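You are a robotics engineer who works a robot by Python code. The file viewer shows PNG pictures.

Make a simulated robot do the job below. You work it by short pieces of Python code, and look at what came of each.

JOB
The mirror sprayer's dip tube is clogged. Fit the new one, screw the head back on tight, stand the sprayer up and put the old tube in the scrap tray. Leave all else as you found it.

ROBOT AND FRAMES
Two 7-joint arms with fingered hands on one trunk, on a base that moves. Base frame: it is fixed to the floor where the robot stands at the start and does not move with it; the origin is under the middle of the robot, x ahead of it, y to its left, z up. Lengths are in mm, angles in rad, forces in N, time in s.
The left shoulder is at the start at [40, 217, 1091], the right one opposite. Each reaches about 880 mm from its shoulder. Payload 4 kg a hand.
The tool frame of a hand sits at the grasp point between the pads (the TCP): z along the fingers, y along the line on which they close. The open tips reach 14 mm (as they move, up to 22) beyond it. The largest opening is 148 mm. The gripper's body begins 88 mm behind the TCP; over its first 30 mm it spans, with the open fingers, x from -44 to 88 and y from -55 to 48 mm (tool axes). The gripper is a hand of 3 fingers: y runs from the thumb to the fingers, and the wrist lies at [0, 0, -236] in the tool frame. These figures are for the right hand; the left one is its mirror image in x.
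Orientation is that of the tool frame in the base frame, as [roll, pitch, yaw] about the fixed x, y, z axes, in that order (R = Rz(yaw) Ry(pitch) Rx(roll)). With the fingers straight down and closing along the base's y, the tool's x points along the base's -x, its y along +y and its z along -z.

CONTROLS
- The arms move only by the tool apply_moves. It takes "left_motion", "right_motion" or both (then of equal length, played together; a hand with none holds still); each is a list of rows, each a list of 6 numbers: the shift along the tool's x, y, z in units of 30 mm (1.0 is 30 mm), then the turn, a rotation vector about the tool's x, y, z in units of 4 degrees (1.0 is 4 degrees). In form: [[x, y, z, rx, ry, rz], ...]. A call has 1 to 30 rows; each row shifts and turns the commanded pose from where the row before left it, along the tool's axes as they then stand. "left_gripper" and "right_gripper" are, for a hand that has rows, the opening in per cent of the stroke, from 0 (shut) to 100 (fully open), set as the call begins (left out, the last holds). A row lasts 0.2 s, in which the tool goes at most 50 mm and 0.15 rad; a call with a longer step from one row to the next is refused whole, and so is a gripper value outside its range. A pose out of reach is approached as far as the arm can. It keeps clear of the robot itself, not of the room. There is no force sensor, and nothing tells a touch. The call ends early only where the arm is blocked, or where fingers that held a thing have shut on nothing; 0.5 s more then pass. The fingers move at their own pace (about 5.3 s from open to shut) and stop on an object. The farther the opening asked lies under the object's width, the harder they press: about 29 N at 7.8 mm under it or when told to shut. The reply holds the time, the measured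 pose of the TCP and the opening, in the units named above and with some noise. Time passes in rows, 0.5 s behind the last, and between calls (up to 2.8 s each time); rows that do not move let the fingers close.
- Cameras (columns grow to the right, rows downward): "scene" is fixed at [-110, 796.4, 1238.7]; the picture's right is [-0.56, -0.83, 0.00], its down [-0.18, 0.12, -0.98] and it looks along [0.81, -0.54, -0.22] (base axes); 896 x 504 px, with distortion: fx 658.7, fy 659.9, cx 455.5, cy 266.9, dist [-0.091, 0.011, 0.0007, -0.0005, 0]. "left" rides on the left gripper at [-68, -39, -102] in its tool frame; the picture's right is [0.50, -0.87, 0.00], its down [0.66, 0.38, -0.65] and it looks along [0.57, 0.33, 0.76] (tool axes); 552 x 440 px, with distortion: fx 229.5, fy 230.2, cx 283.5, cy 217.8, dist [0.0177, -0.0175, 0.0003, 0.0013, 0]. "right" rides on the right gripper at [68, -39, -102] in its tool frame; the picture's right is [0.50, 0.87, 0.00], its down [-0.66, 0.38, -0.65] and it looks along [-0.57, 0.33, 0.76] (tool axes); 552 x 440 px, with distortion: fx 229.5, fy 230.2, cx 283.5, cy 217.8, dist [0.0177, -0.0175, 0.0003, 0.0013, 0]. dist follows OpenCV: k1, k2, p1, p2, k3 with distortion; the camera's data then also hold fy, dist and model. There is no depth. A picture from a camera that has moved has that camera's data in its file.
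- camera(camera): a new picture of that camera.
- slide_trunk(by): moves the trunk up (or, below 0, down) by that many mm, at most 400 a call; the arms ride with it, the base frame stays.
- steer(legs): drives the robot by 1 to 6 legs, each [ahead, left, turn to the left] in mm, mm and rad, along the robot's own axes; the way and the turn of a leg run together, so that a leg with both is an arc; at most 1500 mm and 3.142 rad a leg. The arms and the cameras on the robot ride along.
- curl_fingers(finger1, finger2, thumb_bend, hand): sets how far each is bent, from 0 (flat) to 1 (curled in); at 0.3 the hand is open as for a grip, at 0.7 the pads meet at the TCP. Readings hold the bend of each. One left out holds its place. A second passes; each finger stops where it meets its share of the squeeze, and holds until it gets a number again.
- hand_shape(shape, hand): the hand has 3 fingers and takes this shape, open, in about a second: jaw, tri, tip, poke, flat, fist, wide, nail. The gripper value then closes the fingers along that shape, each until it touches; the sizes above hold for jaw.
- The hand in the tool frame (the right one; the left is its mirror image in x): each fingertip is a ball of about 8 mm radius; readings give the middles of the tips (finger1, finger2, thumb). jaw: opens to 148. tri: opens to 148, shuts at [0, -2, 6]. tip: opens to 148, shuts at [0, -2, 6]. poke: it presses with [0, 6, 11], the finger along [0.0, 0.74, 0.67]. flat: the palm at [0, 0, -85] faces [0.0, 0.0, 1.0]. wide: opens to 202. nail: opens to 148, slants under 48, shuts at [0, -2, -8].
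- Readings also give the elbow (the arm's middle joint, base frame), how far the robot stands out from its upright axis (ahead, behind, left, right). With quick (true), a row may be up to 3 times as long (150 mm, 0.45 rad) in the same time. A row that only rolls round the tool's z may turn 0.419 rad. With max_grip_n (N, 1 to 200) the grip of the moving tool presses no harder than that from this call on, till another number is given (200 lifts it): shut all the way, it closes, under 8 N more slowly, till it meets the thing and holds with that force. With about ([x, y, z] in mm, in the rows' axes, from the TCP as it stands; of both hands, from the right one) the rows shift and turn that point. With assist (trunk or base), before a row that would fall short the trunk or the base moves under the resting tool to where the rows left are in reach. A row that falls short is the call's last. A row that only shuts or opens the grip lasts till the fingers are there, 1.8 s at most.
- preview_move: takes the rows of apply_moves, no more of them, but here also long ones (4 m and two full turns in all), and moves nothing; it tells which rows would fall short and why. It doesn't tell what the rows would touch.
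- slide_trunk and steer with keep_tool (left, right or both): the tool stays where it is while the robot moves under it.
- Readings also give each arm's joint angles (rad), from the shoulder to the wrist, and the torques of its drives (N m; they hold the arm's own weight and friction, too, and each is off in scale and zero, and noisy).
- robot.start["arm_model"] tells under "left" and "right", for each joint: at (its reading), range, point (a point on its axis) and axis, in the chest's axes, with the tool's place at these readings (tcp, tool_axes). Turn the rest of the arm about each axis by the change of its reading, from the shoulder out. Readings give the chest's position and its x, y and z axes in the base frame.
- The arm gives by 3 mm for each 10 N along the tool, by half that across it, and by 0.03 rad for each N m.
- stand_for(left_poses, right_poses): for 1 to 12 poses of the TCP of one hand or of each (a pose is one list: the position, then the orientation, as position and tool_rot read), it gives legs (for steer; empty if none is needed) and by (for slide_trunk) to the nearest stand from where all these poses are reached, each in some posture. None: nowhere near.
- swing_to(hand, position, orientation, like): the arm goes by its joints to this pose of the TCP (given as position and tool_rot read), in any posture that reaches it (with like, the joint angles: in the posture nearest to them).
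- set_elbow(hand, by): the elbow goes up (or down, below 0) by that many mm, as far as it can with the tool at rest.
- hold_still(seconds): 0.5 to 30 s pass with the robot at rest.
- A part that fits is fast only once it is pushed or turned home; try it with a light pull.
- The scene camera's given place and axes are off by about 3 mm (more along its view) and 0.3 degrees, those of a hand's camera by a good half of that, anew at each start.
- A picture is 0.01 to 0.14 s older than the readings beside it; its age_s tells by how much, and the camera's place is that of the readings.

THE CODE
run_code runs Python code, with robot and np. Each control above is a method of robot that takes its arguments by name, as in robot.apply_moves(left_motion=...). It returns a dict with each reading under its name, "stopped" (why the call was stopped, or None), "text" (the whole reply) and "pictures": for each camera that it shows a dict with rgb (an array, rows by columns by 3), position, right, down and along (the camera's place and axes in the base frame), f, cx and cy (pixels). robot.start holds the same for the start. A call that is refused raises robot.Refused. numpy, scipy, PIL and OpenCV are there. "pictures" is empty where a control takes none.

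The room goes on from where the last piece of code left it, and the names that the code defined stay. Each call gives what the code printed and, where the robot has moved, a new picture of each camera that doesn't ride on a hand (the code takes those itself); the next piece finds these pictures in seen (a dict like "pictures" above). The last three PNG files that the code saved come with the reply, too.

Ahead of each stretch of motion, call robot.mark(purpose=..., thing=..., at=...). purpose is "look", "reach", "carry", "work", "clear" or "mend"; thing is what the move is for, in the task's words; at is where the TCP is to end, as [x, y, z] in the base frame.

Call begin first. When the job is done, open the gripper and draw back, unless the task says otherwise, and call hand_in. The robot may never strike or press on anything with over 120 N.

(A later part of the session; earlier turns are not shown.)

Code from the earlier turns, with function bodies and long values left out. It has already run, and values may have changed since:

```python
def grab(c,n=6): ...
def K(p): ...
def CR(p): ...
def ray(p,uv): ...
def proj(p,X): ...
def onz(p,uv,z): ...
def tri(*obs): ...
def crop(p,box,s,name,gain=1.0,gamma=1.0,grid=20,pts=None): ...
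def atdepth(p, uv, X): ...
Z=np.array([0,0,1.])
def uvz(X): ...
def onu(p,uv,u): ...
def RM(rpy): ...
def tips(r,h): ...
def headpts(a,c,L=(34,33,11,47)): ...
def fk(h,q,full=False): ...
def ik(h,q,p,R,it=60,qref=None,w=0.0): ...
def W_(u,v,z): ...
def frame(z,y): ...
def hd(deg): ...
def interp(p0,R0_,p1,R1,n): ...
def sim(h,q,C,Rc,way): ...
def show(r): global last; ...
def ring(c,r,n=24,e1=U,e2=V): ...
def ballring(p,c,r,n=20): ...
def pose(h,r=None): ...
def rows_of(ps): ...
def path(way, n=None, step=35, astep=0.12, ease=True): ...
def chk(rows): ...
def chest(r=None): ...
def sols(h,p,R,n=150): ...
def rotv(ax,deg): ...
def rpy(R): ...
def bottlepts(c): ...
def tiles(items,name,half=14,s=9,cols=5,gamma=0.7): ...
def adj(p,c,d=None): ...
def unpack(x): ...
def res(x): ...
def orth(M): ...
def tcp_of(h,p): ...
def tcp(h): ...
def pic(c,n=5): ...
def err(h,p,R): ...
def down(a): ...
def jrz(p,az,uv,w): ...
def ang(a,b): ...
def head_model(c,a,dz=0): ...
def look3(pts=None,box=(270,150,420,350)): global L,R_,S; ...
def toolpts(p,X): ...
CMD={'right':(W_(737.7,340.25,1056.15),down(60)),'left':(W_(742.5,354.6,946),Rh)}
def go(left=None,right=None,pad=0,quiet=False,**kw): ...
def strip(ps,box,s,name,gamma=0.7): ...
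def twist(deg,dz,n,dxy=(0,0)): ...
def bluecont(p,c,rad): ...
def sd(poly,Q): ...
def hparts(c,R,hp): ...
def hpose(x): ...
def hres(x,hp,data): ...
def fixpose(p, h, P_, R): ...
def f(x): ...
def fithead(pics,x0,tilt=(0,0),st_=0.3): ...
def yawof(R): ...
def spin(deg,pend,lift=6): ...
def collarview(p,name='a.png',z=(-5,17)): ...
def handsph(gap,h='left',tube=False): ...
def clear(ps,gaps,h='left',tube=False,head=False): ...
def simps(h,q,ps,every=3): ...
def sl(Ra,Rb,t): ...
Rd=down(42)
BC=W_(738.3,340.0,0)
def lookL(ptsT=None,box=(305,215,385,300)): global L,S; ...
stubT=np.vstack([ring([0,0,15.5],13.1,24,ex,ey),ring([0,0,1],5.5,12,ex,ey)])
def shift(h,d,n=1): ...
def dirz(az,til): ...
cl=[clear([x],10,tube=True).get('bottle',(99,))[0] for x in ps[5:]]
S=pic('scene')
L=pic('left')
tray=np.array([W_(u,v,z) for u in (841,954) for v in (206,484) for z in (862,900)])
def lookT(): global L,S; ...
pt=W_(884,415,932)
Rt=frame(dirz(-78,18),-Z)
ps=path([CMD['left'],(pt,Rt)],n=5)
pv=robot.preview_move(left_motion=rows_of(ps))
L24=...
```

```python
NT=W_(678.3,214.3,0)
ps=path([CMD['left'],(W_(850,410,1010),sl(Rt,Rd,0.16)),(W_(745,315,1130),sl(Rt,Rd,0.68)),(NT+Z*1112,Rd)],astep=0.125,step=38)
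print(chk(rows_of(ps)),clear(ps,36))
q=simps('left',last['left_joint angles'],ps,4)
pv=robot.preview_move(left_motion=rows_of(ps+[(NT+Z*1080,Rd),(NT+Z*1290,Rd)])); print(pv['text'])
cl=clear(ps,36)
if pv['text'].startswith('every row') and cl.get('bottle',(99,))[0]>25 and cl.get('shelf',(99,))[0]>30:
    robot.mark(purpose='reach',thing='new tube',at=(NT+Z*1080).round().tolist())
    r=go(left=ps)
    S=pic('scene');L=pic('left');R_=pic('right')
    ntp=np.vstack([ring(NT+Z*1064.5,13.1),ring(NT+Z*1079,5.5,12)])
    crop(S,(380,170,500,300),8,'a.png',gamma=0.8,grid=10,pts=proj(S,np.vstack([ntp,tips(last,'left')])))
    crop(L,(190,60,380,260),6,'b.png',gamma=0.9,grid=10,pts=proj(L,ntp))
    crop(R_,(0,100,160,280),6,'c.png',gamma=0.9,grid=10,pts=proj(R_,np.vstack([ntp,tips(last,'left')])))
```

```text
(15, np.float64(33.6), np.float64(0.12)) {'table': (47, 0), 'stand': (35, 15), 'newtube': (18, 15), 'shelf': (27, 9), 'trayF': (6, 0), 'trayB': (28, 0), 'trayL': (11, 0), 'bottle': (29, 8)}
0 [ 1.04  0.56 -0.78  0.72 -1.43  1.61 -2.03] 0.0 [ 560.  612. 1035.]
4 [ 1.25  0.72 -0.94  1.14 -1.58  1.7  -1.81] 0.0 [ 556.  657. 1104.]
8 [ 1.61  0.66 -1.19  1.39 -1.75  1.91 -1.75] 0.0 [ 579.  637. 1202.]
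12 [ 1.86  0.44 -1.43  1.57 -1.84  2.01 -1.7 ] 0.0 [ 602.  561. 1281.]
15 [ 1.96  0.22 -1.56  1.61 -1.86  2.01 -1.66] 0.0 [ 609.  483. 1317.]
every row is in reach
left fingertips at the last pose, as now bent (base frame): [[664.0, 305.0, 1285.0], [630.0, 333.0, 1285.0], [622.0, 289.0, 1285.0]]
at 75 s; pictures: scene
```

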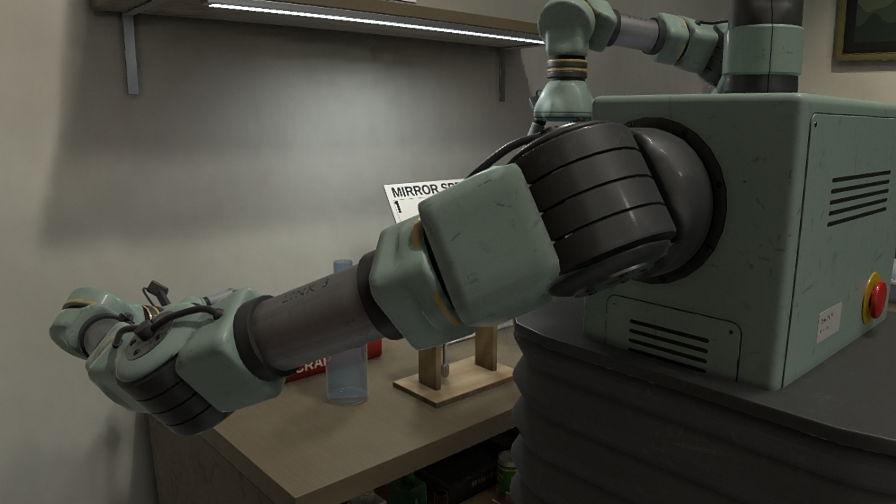

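```python
ps=path([CMD['left'],(W_(840,413,1005),sl(Rt,Rd,0.16)),(W_(712,325,1125),sl(Rt,Rd,0.66)),(NT+Z*1112,Rd)],astep=0.125,step=38)
cl=clear(ps,36); print(chk(rows_of(ps)),cl)
pv=robot.preview_move(left_motion=rows_of(ps)); print(pv['text'])
if pv['text'].startswith('every row') and cl.get('bottle',(99,))[0]>22 and cl.get('shelf',(99,))[0]>40:
    robot.mark(purpose='reach',thing='new tube',at=(NT+Z*1080).round().tolist())
    r=go(left=ps)
    S=pic('scene');L=pic('left');R_=pic('right')
    ntp=np.vstack([ring(NT+Z*1064.5,13.1),ring(NT+Z*1079,5.5,12)])
    crop(S,(380,170,500,300),8,'a.png',gamma=0.8,grid=10,pts=proj(S,np.vstack([ntp,tips(last,'left')])))
    crop(L,(190,60,380,260),6,'b.png',gamma=0.9,grid=10,pts=proj(L,ntp))
    crop(R_,(0,100,160,280),6,'c.png',gamma=0.9,grid=10,pts=proj(R_,np.vstack([ntp,tips(last,'left')])))
```

```text
(15, np.float64(34.9), np.float64(0.12)) {'table': (47, 0), 'stand': (35, 15), 'newtube': (18, 15), 'shelf': (63, 9), 'trayF': (6, 0), 'trayB': (28, 0), 'trayL': (11, 0), 'bottle': (28, 7)}
every row is in reach
left fingertips at the last pose, as now bent (base frame): [[664.0, 304.0, 1107.0], [630.0, 333.0, 1107.0], [622.0, 289.0, 1107.0]]
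t 79.6 stopped None
left [640.0, 307.6, 1114.1] uvz [ 677.3  213.3 1114.1] [-3.14, -0.001, 2.444] gap 35.5
   q [1.874, 0.215, -1.428, 1.627, -2.026, 2.182, -1.702] tau [17.27, 0.87, 6.97, -2.25, -0.12, 0.11, 0.13] elb [ 618.  481. 1294.]
   tips [[-22.4, 11.5, 6.1], [22.2, 13.3, 6.1], [0.9, -25.8, 6.3]]
right [633.7, 95.9, 1148.9] uvz [ 640.9    4.6 1148.9] [-3.138, 0.004, -0.709] gap 33.1
   q [2.199, 0.773, -1.735, 1.923, -1.756, 2.066, -0.286] tau [14.2, -4.34, 5.37, -2.03, -0.02, 0.06, 0.09] elb [ 494. -230. 1340.]
   tips [[18.0, 10.0, 4.5], [-16.3, 10.0, 5.7], [0.4, -25.4, 3.5]]
base [194.8, 251.5, 0.126] chest [199.1, 252.5, 1179.1]
right dev [ 0.7 -5.8 -1. ] [0.32 0.04 0.18]
left dev [-0.6 -0.6  1.5] [-0.04  0.1  -0.23]
!! ["left joints allow a turn about the tool's z of: [1.396, -5.061]"]
at 80 s; pictures: scene, a.png, b.png, c.png
```

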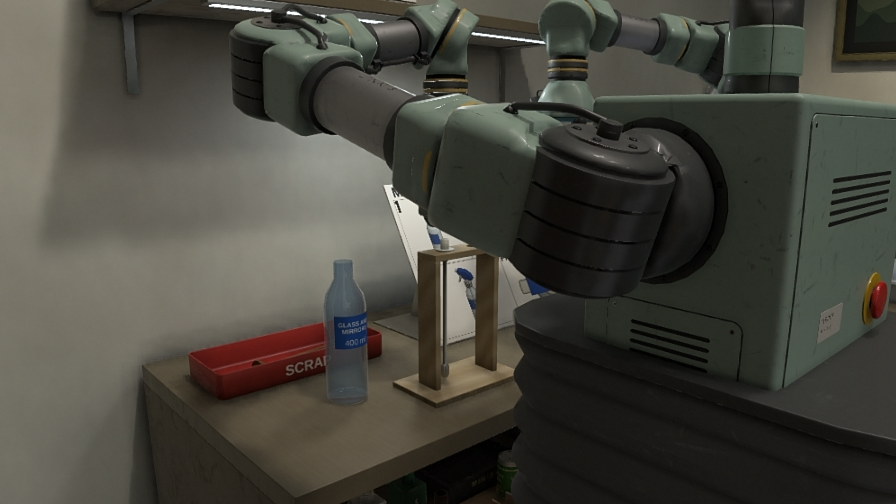

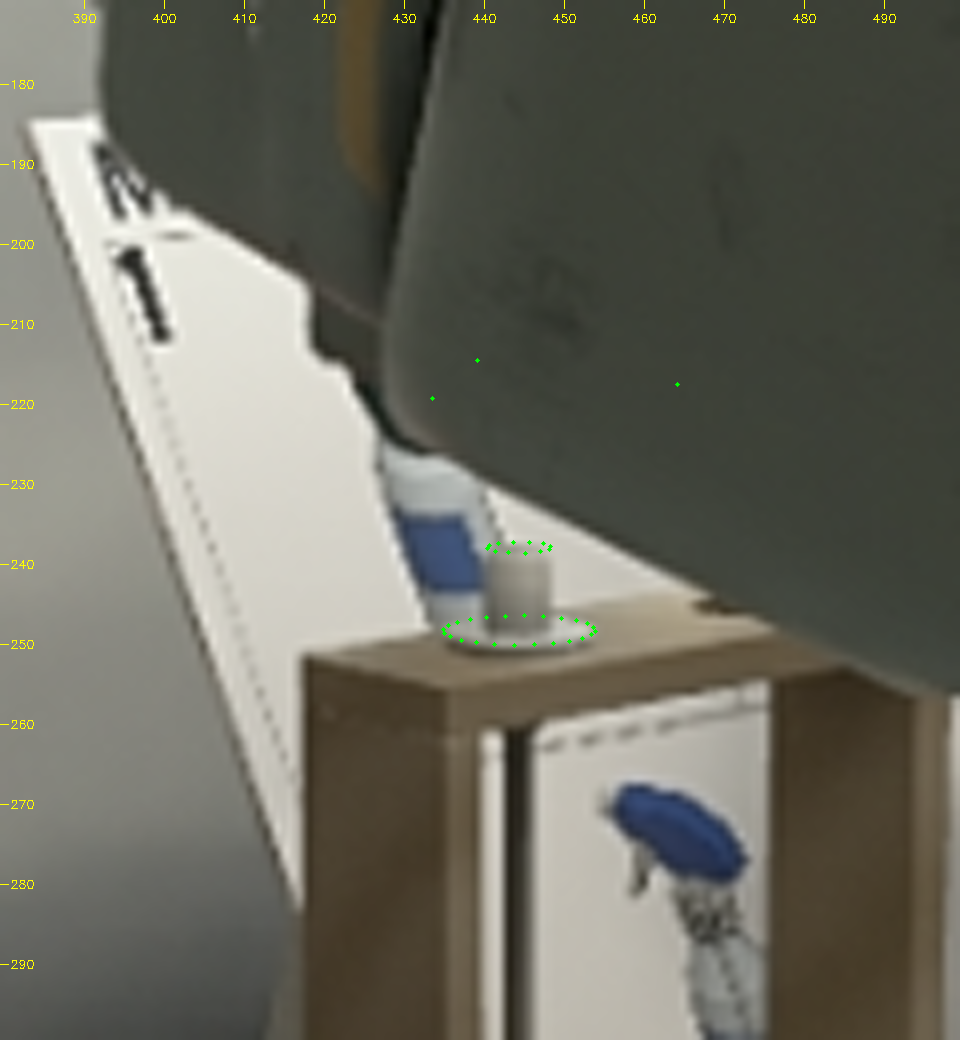

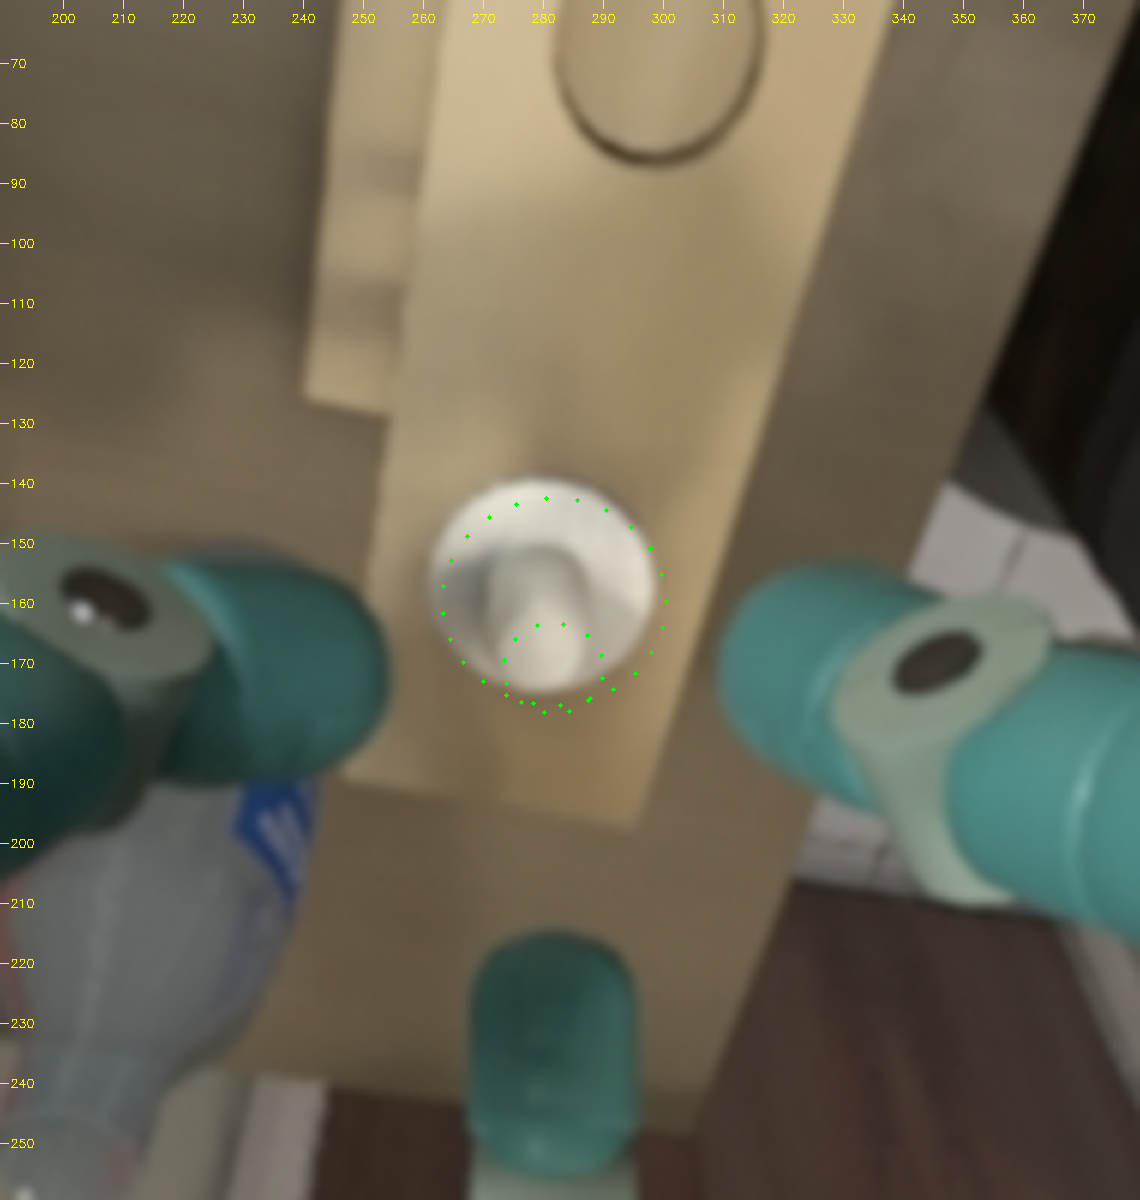

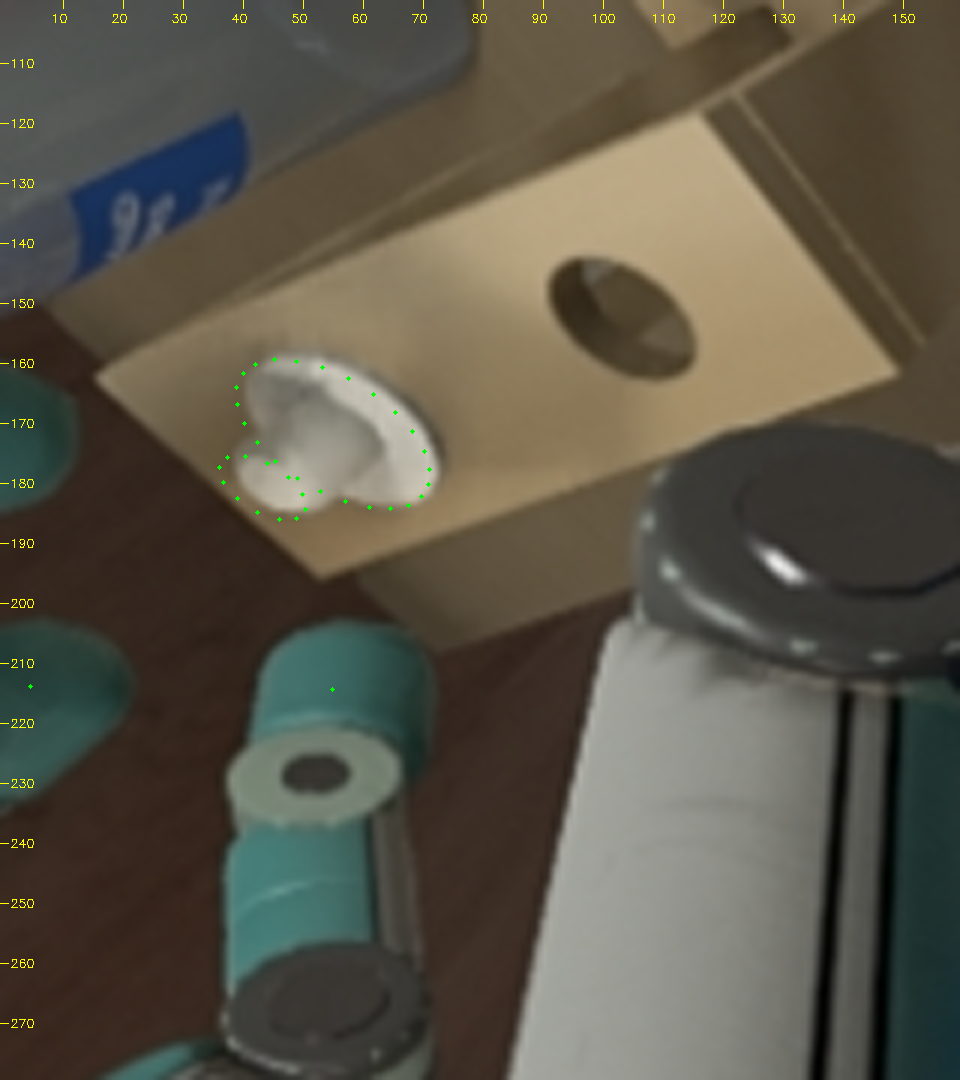

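```python
CMD['left']=(W_(677.7,213.7,1113.6),Rd)
NT=W_(678.4,213.8,0)
r=go(left=path([CMD['left'],(NT+Z*1080.2,Rd)],n=4),left_gripper=20)
lookL(stubT,box=(405,210,485,290)); R_=pic('right')
crop(R_,(0,100,160,280),6,'c.png',gamma=0.9,grid=10)
```

```text
t 80.9 stopped None
left [642.1, 307.7, 1079.0] uvz [ 679.4  213.1 1079. ] [-3.14, 0.0, 2.446] gap 30.0
   q [1.806, 0.225, -1.445, 1.677, -2.056, 2.128, -1.648] tau [17.27, 0.82, 6.78, -1.84, -0.23, 0.02, 0.15] elb [ 624.  484. 1271.]
   tips [[-20.1, 10.7, 6.1], [20.0, 11.5, 5.3], [0.1, -22.7, 5.3]]
right [633.7, 95.9, 1148.8] uvz [ 640.9    4.6 1148.8] [-3.138, 0.004, -0.709] gap 33.1
   q [2.199, 0.773, -1.735, 1.923, -1.756, 2.066, -0.286] tau [14.45, -4.2, 5.6, -2.12, 0.03, -0.06, 0.19] elb [ 494. -230. 1340.]
   tips [[18.0, 10.0, 4.5], [-16.3, 10.0, 5.7], [0.4, -25.4, 3.5]]
base [194.9, 251.5, 0.126] chest [199.2, 252.4, 1179.1]
right dev [ 0.6 -5.8 -1.1] [0.32 0.04 0.18]
left dev [ 0.6 -0.3 -2.2] [-0.09  0.1  -0.09]
!! ["left joints allow a turn about the tool's z of: [1.396, -5.061]"]
at 81 s; pictures: scene, a.png, b.png, c.png
```

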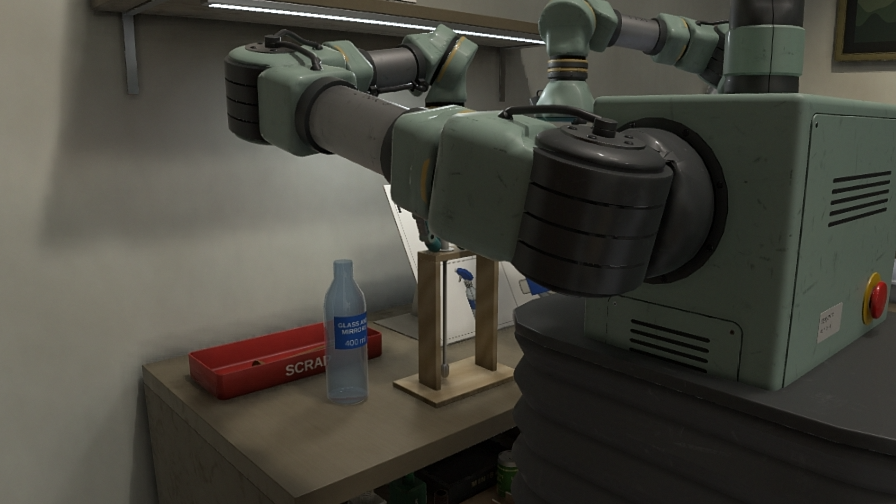

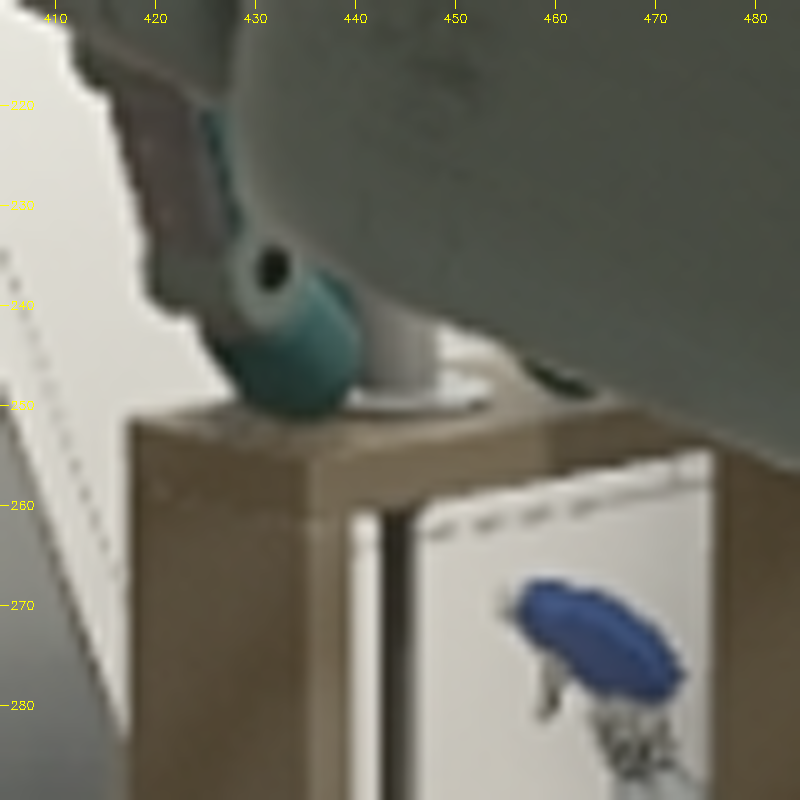

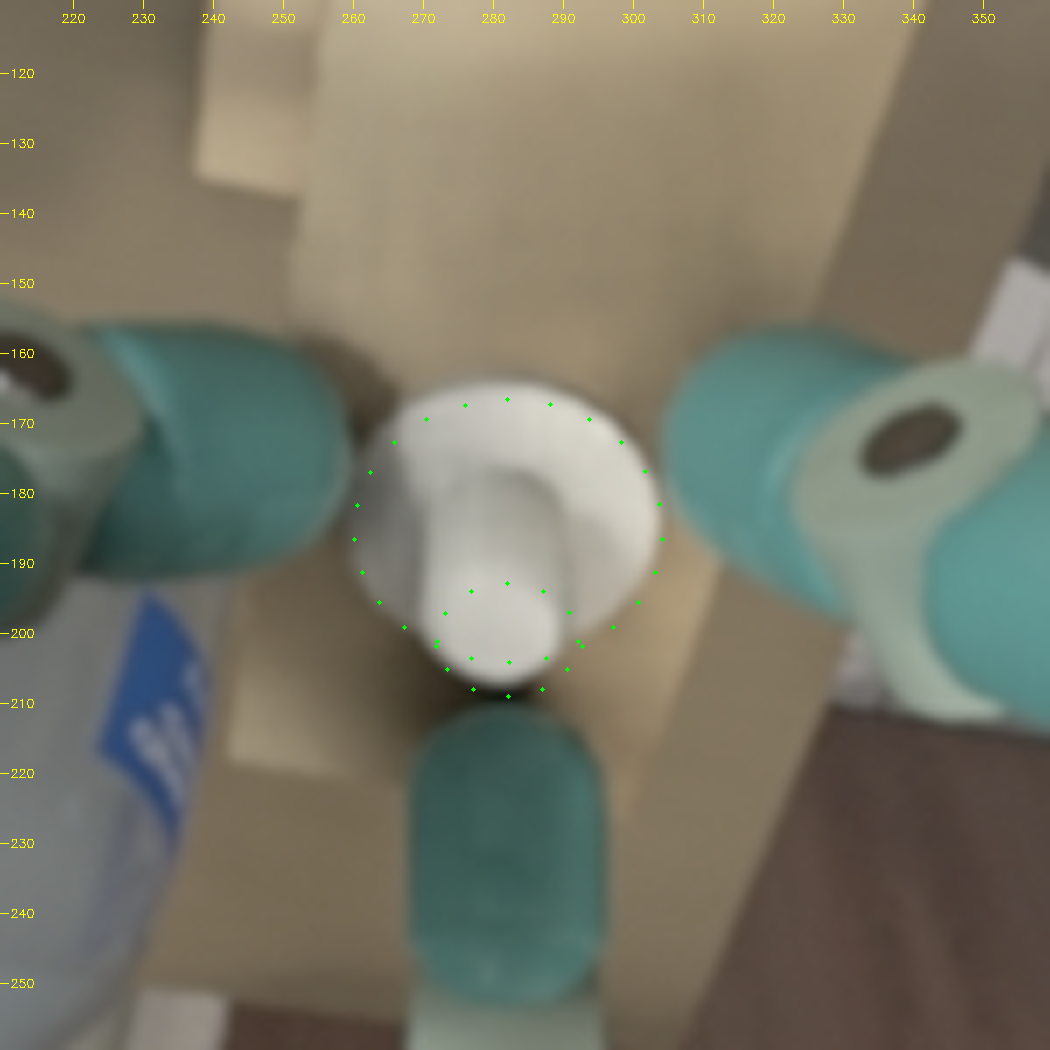

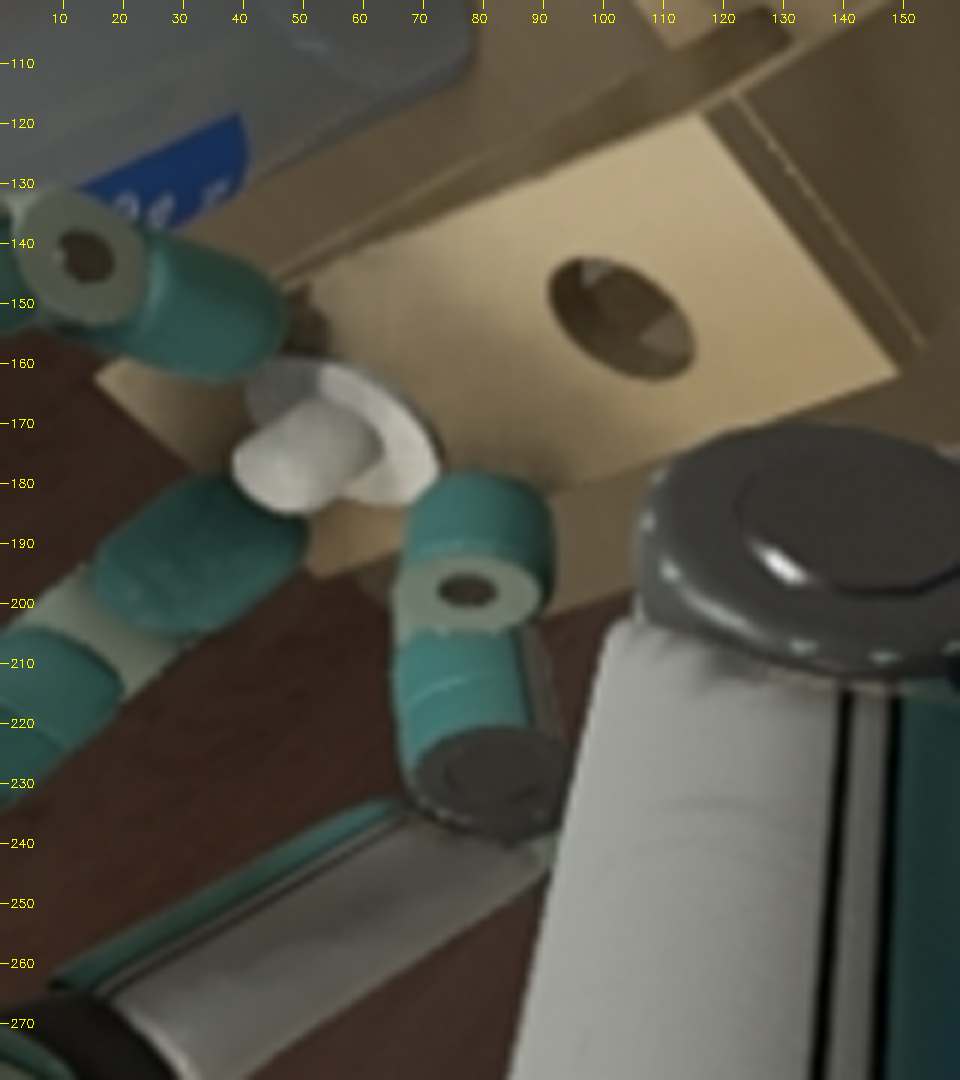

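```python
S25=S;L25=L;R25=R_
r=go(left=shift('left',1.6*Z),pad=6,left_gripper=0,max_grip_n=15)
GNEW=CMD['left']; S26=pic('scene'); L26=pic('left')
if 5<r['left_finger_gap']<15:
    robot.mark(purpose='carry',thing='new tube',at=(BC+Z*1074).round().tolist())
    r=go(left=shift('left',60*Z,6))
S=pic('scene');L=pic('left');R_=pic('right')
strip([S25,S26,S],(410,170,480,400),5,'a.png')
strip([L26,L],(210,50,360,260),4,'b.png')
crop(R_,(0,60,200,280),5,'c.png',gamma=0.8,grid=10)
```

```text
t 82.6 stopped None
left [640.1, 308.3, 1079.6] uvz [ 677.5  213.9 1079.6] [-3.14, 0.0, 2.446] gap 7.7
   q [1.808, 0.225, -1.445, 1.677, -2.054, 2.129, -1.646] tau [17.86, 0.1, 7.17, -2.25, -0.08, 0.15, 0.11] elb [ 621.  487. 1271.]
   tips [[-10.1, 6.0, 5.2], [10.4, 5.8, 6.1], [0.0, -10.4, 5.1]]
right [633.7, 95.9, 1148.9] uvz [ 640.9    4.6 1148.9] [-3.138, 0.004, -0.709] gap 33.1
   q [2.199, 0.773, -1.735, 1.923, -1.756, 2.066, -0.286] tau [14.17, -4.25, 5.45, -2.11, -0.04, 0.04, 0.13] elb [ 494. -230. 1340.]
   tips [[18.0, 10.0, 4.5], [-16.3, 10.0, 5.7], [0.4, -25.4, 3.5]]
base [194.9, 251.5, 0.126] chest [199.2, 252.4, 1179.1]
right dev [ 0.6 -5.8 -1. ] [0.32 0.04 0.19]
left dev [-0.7  0.2 -1.9] [-0.05  0.04 -0.09]
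!! ["left joints allow a turn about the tool's z of: [1.396, -5.061]"]
t 84.4 stopped None
left [640.7, 308.8, 1139.8] uvz [ 678.2  214.3 1139.8] [-3.14, -0.001, 2.444] gap 7.7
   q [1.93, 0.209, -1.426, 1.58, -2.0, 2.22, -1.754] tau [17.56, 1.32, 7.29, -2.36, -0.13, 0.11, 0.17] elb [ 612.  480. 1312.]
   tips [[-10.1, 6.0, 5.2], [10.4, 5.8, 6.1], [0.0, -10.4, 5.1]]
right [633.8, 95.9, 1148.9] uvz [ 641.     4.6 1148.9] [-3.138, 0.004, -0.709] gap 33.0
   q [2.199, 0.771, -1.735, 1.922, -1.756, 2.068, -0.288] tau [13.98, -4.16, 5.74, -2.0, 0.01, 0.05, 0.11] elb [ 494. -230. 1340.]
   tips [[18.0, 10.0, 4.5], [-17.0, 8.9, 5.1], [0.4, -25.4, 3.5]]
base [194.9, 251.5, 0.126] chest [199.8, 252.2, 1179.2]
right dev [ 0.7 -5.8 -1. ] [0.32 0.04 0.18]
left dev [-0.6  1.2 -1.9] [-0.02  0.13 -0.2 ]
!! ["left joints allow a turn about the tool's z of: [1.222, -5.061]"]
at 84 s; pictures: scene, a.png, b.png, c.png
```

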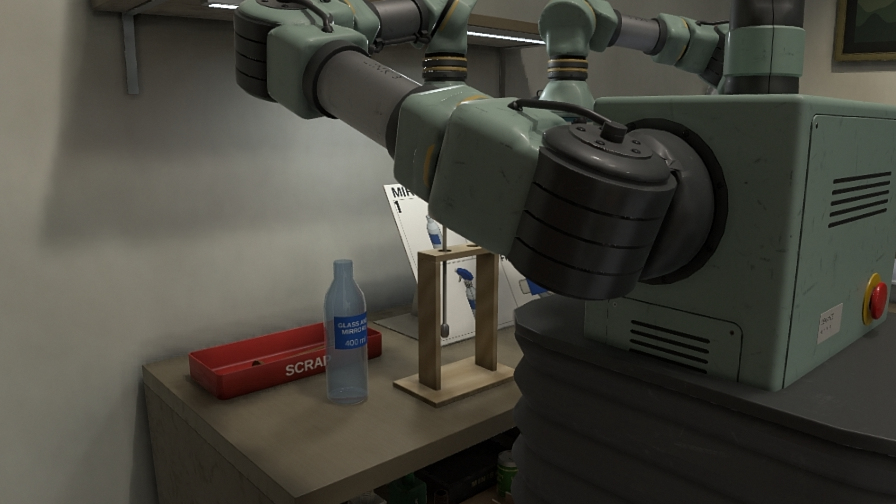

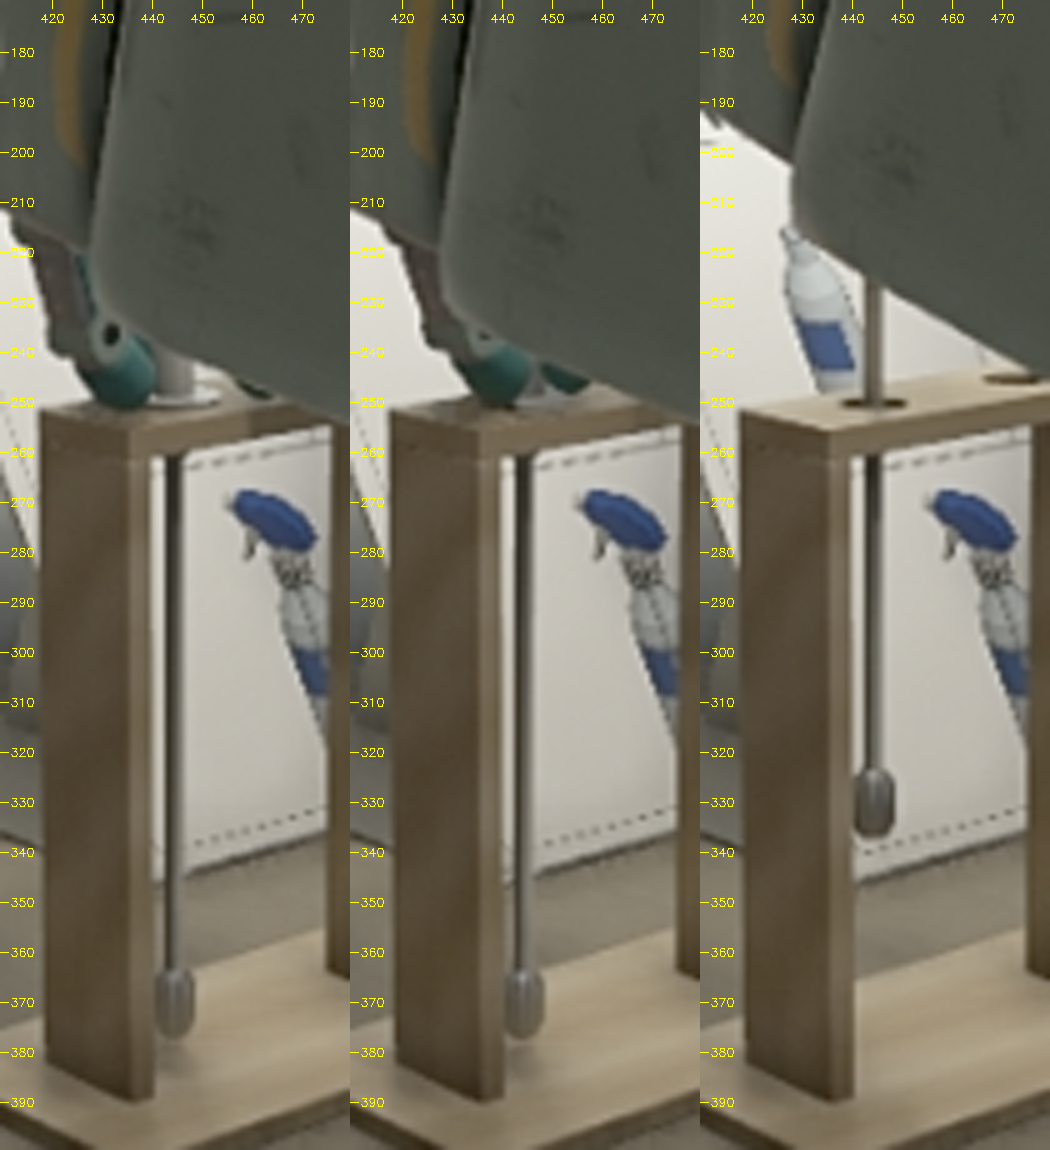

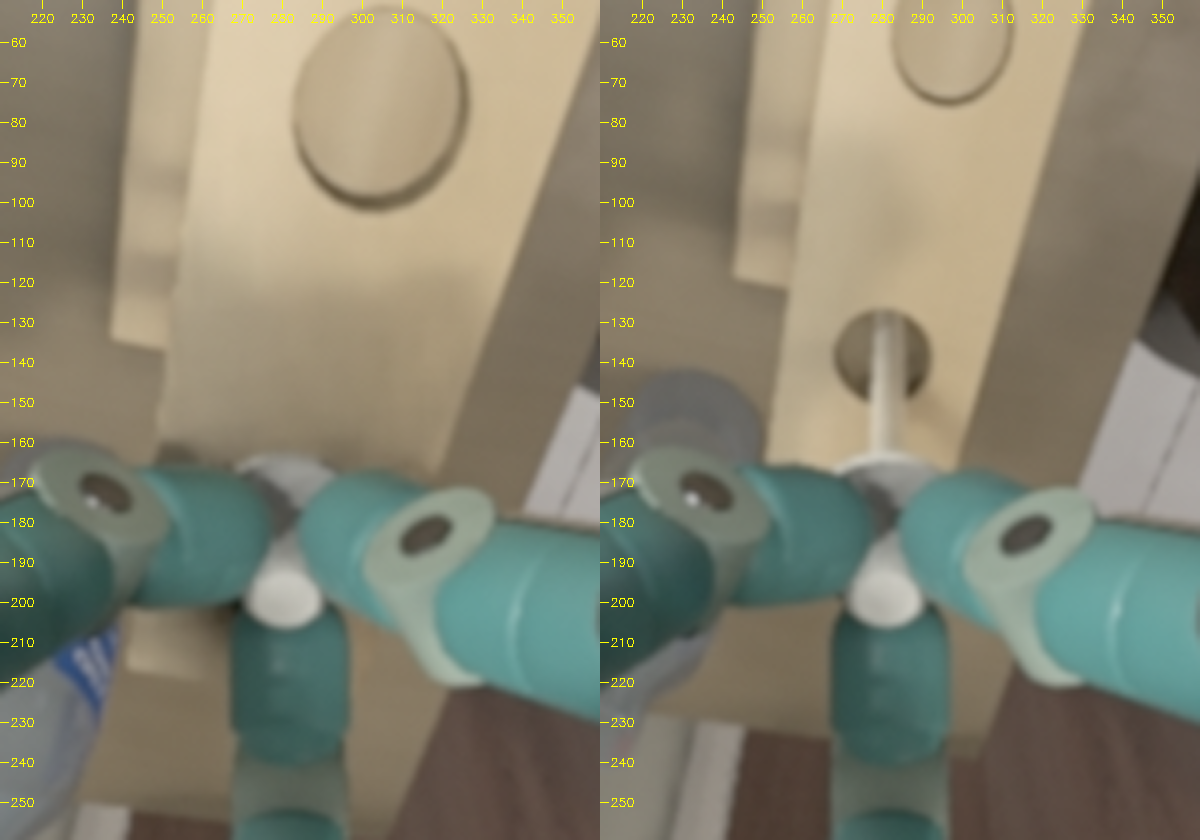

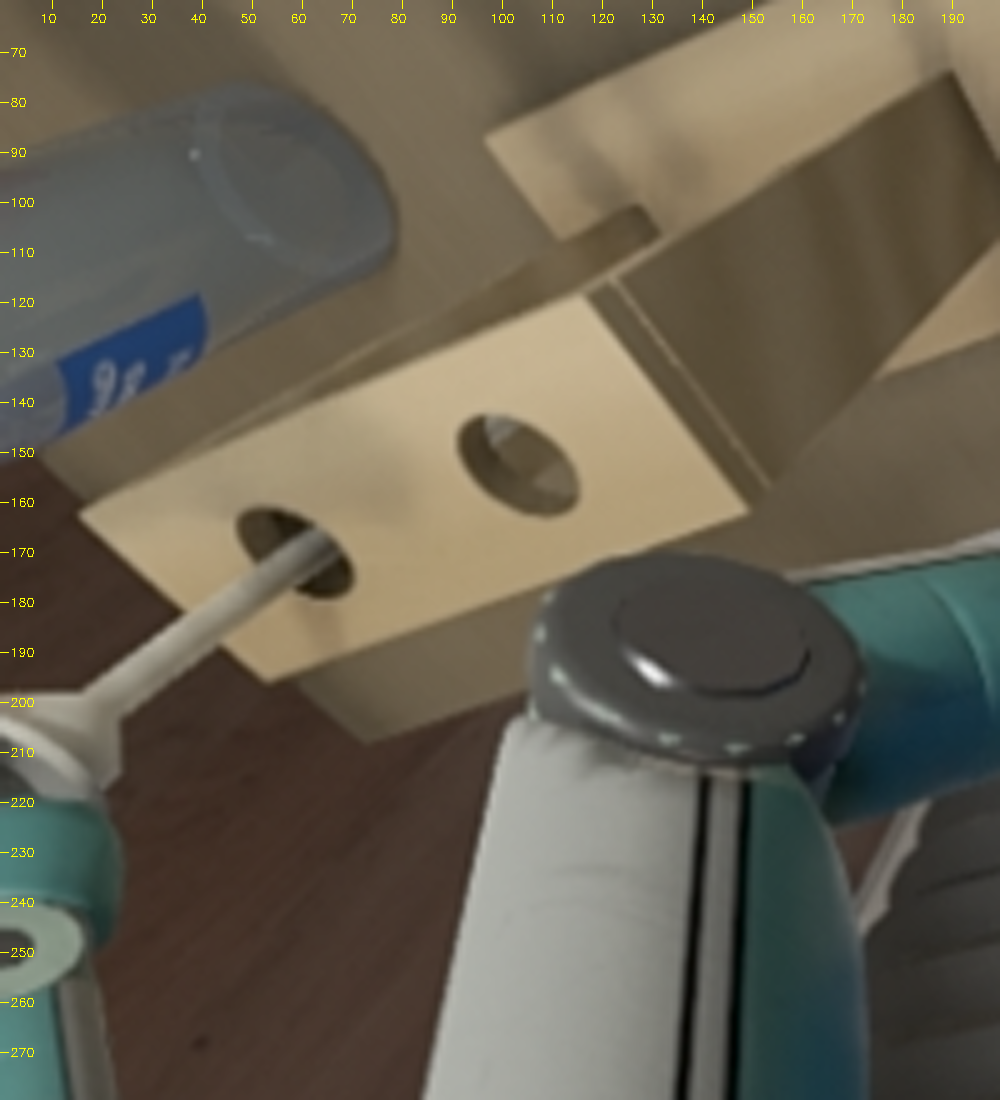

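```python
CMD['left']=(CMD['left'][0]+W_(-0.6,0.8,-1.9),Rd)
p0=CMD['left'][0]+1.0*hd(12); BC=W_(739.0,340.0,0)
up=[CMD['left']]+[(p0+Z*z,Rd) for z in (12,36,62,85,102,116,130,143)]
ps=up+path([up[-1],(p0+W_(10,22,148),Rd),(BC+W_(-7,-15,1282),Rd),(BC+Z*1272,Rd)],step=26)[1:]
print(chk(rows_of(ps)),clear(ps[8:],8,tube=True))
pv=robot.preview_move(left_motion=rows_of(ps)); print(pv['text'])
if pv['text'].startswith('every row'):
    r=go(left=ps)
S=pic('scene');L=pic('left')
crop(S,(310,200,380,300),10,'a.png',gamma=0.8,grid=10)
crop(L,(240,50,320,150),10,'b.png',gamma=0.8,grid=10)
```

```text
(15, np.float64(26.6), np.float64(0.0)) {'stand': (16, 0), 'newtube': (-2, 0), 'shelf': (53, 7), 'bottle': (-4, 7)}
every row is in reach
left fingertips at the last pose, as now bent (base frame): [[694.0, 441.0, 1267.0], [679.0, 453.0, 1267.0], [675.0, 434.0, 1268.0]]
t 87.9 stopped None
left [680.4, 445.5, 1271.3] uvz [ 736.9  344.  1271.3] [-3.14, 0.001, 2.444] gap 8.1
   q [2.274, 0.33, -1.742, 1.147, -1.915, 2.429, -2.473] tau [17.16, -1.12, 4.78, -3.82, -0.22, 0.24, 0.07] elb [ 546.  524. 1405.]
   tips [[-9.6, 5.6, 5.5], [10.0, 4.6, 4.7], [-0.2, -11.0, 6.2]]
right [634.0, 98.3, 1148.6] uvz [ 641.5    6.9 1148.6] [-3.138, 0.004, -0.709] gap 33.0
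   q [2.197, 0.773, -1.735, 1.923, -1.758, 2.066, -0.286] tau [14.86, -3.94, 5.72, -1.88, 0.04, -0.04, 0.15] elb [ 494. -230. 1340.]
   tips [[18.0, 10.0, 4.5], [-17.0, 8.9, 5.1], [0.4, -25.4, 3.5]]
base [194.9, 251.5, 0.126] chest [201.0, 254.0, 1179.2]
right dev [ 1.  -4.4 -1.1] [0.31 0.04 0.18]
left dev [-1.7  3.7 -0.9] [-0.11  0.06 -0.17]
!! ["left joints allow a turn about the tool's z of: [0.524, -5.76]"]
at 88 s; pictures: scene, a.png, b.png
```

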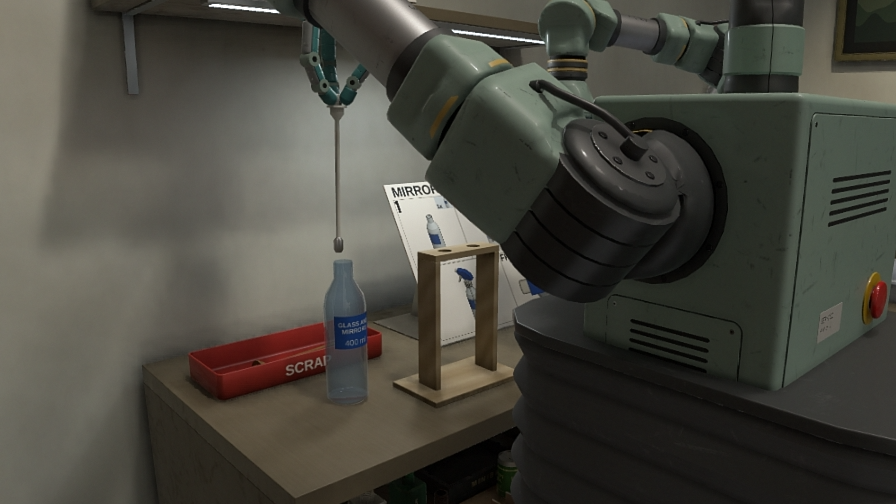

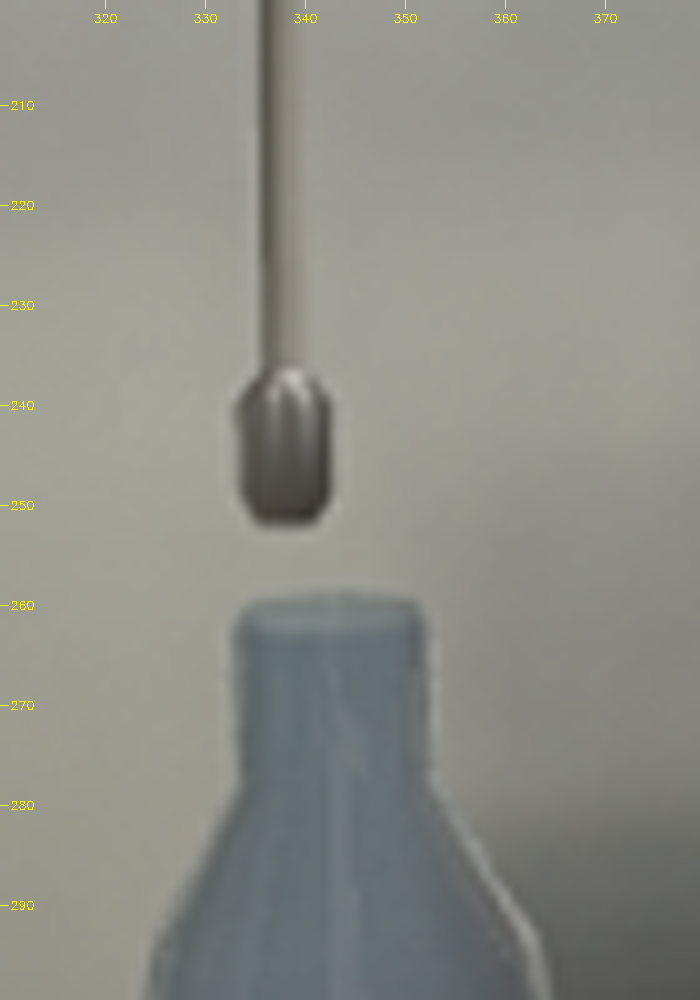

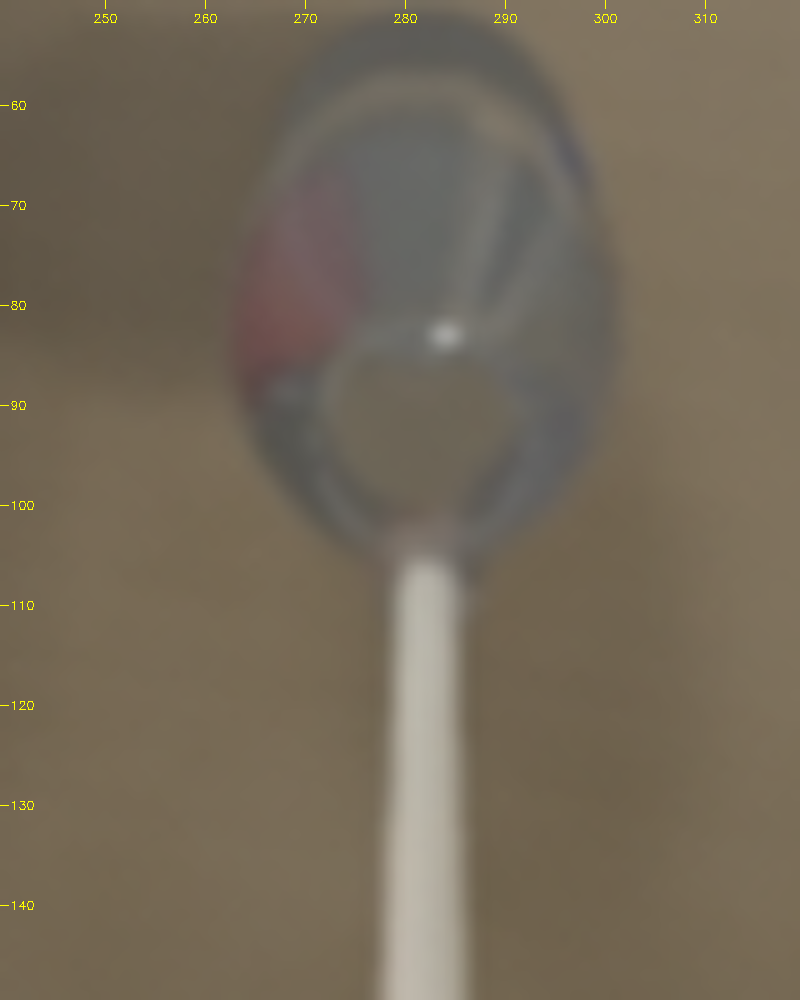

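```python
S27=S;L27=L
r=robot.hold_still(seconds=0.5); show(r)
S=pic('scene');L=pic('left')
strip([S27,S],(315,90,375,300),6,'a.png',gamma=0.8)
strip([L27,L],(250,60,315,140),10,'b.png',gamma=0.8)
w,e=tri((S27,(338,244)),(L27,(282,105))); n_,e2=tri((S27,(342.5,261)),(L27,(281.7,94))); print(uvz(w),e,uvz(n_),e2,uvz(L27['tcp'][0]))
```

```text
t 88.4 stopped None
left [680.4, 445.3, 1271.6] uvz [ 736.9  343.8 1271.6] [-3.14, 0.001, 2.446] gap 8.1
   q [2.274, 0.33, -1.744, 1.147, -1.915, 2.431, -2.473] tau [16.91, -1.4, 5.16, -3.62, -0.17, 0.1, 0.14] elb [ 546.  524. 1405.]
   tips [[-9.6, 5.6, 5.5], [10.0, 4.6, 4.7], [-0.2, -11.0, 6.2]]
right [634.0, 98.1, 1148.7] uvz [ 641.5    6.7 1148.7] [-3.138, 0.004, -0.709] gap 33.0
   q [2.197, 0.773, -1.735, 1.923, -1.758, 2.066, -0.286] tau [13.65, -4.58, 5.02, -2.26, -0.01, 0.03, 0.13] elb [ 494. -230. 1340.]
   tips [[18.0, 10.0, 4.5], [-17.0, 8.9, 5.1], [0.4, -25.4, 3.5]]
base [194.8, 251.5, 0.126] chest [200.9, 253.9, 1179.2]
[ 738.658  346.064 1078.5  ] [1.2, 1.2] [ 740.164  339.684 1054.5  ] [0.8, 0.8] [ 737.722  343.366 1270.965]
at 88 s; pictures: scene, a.png, b.png
```

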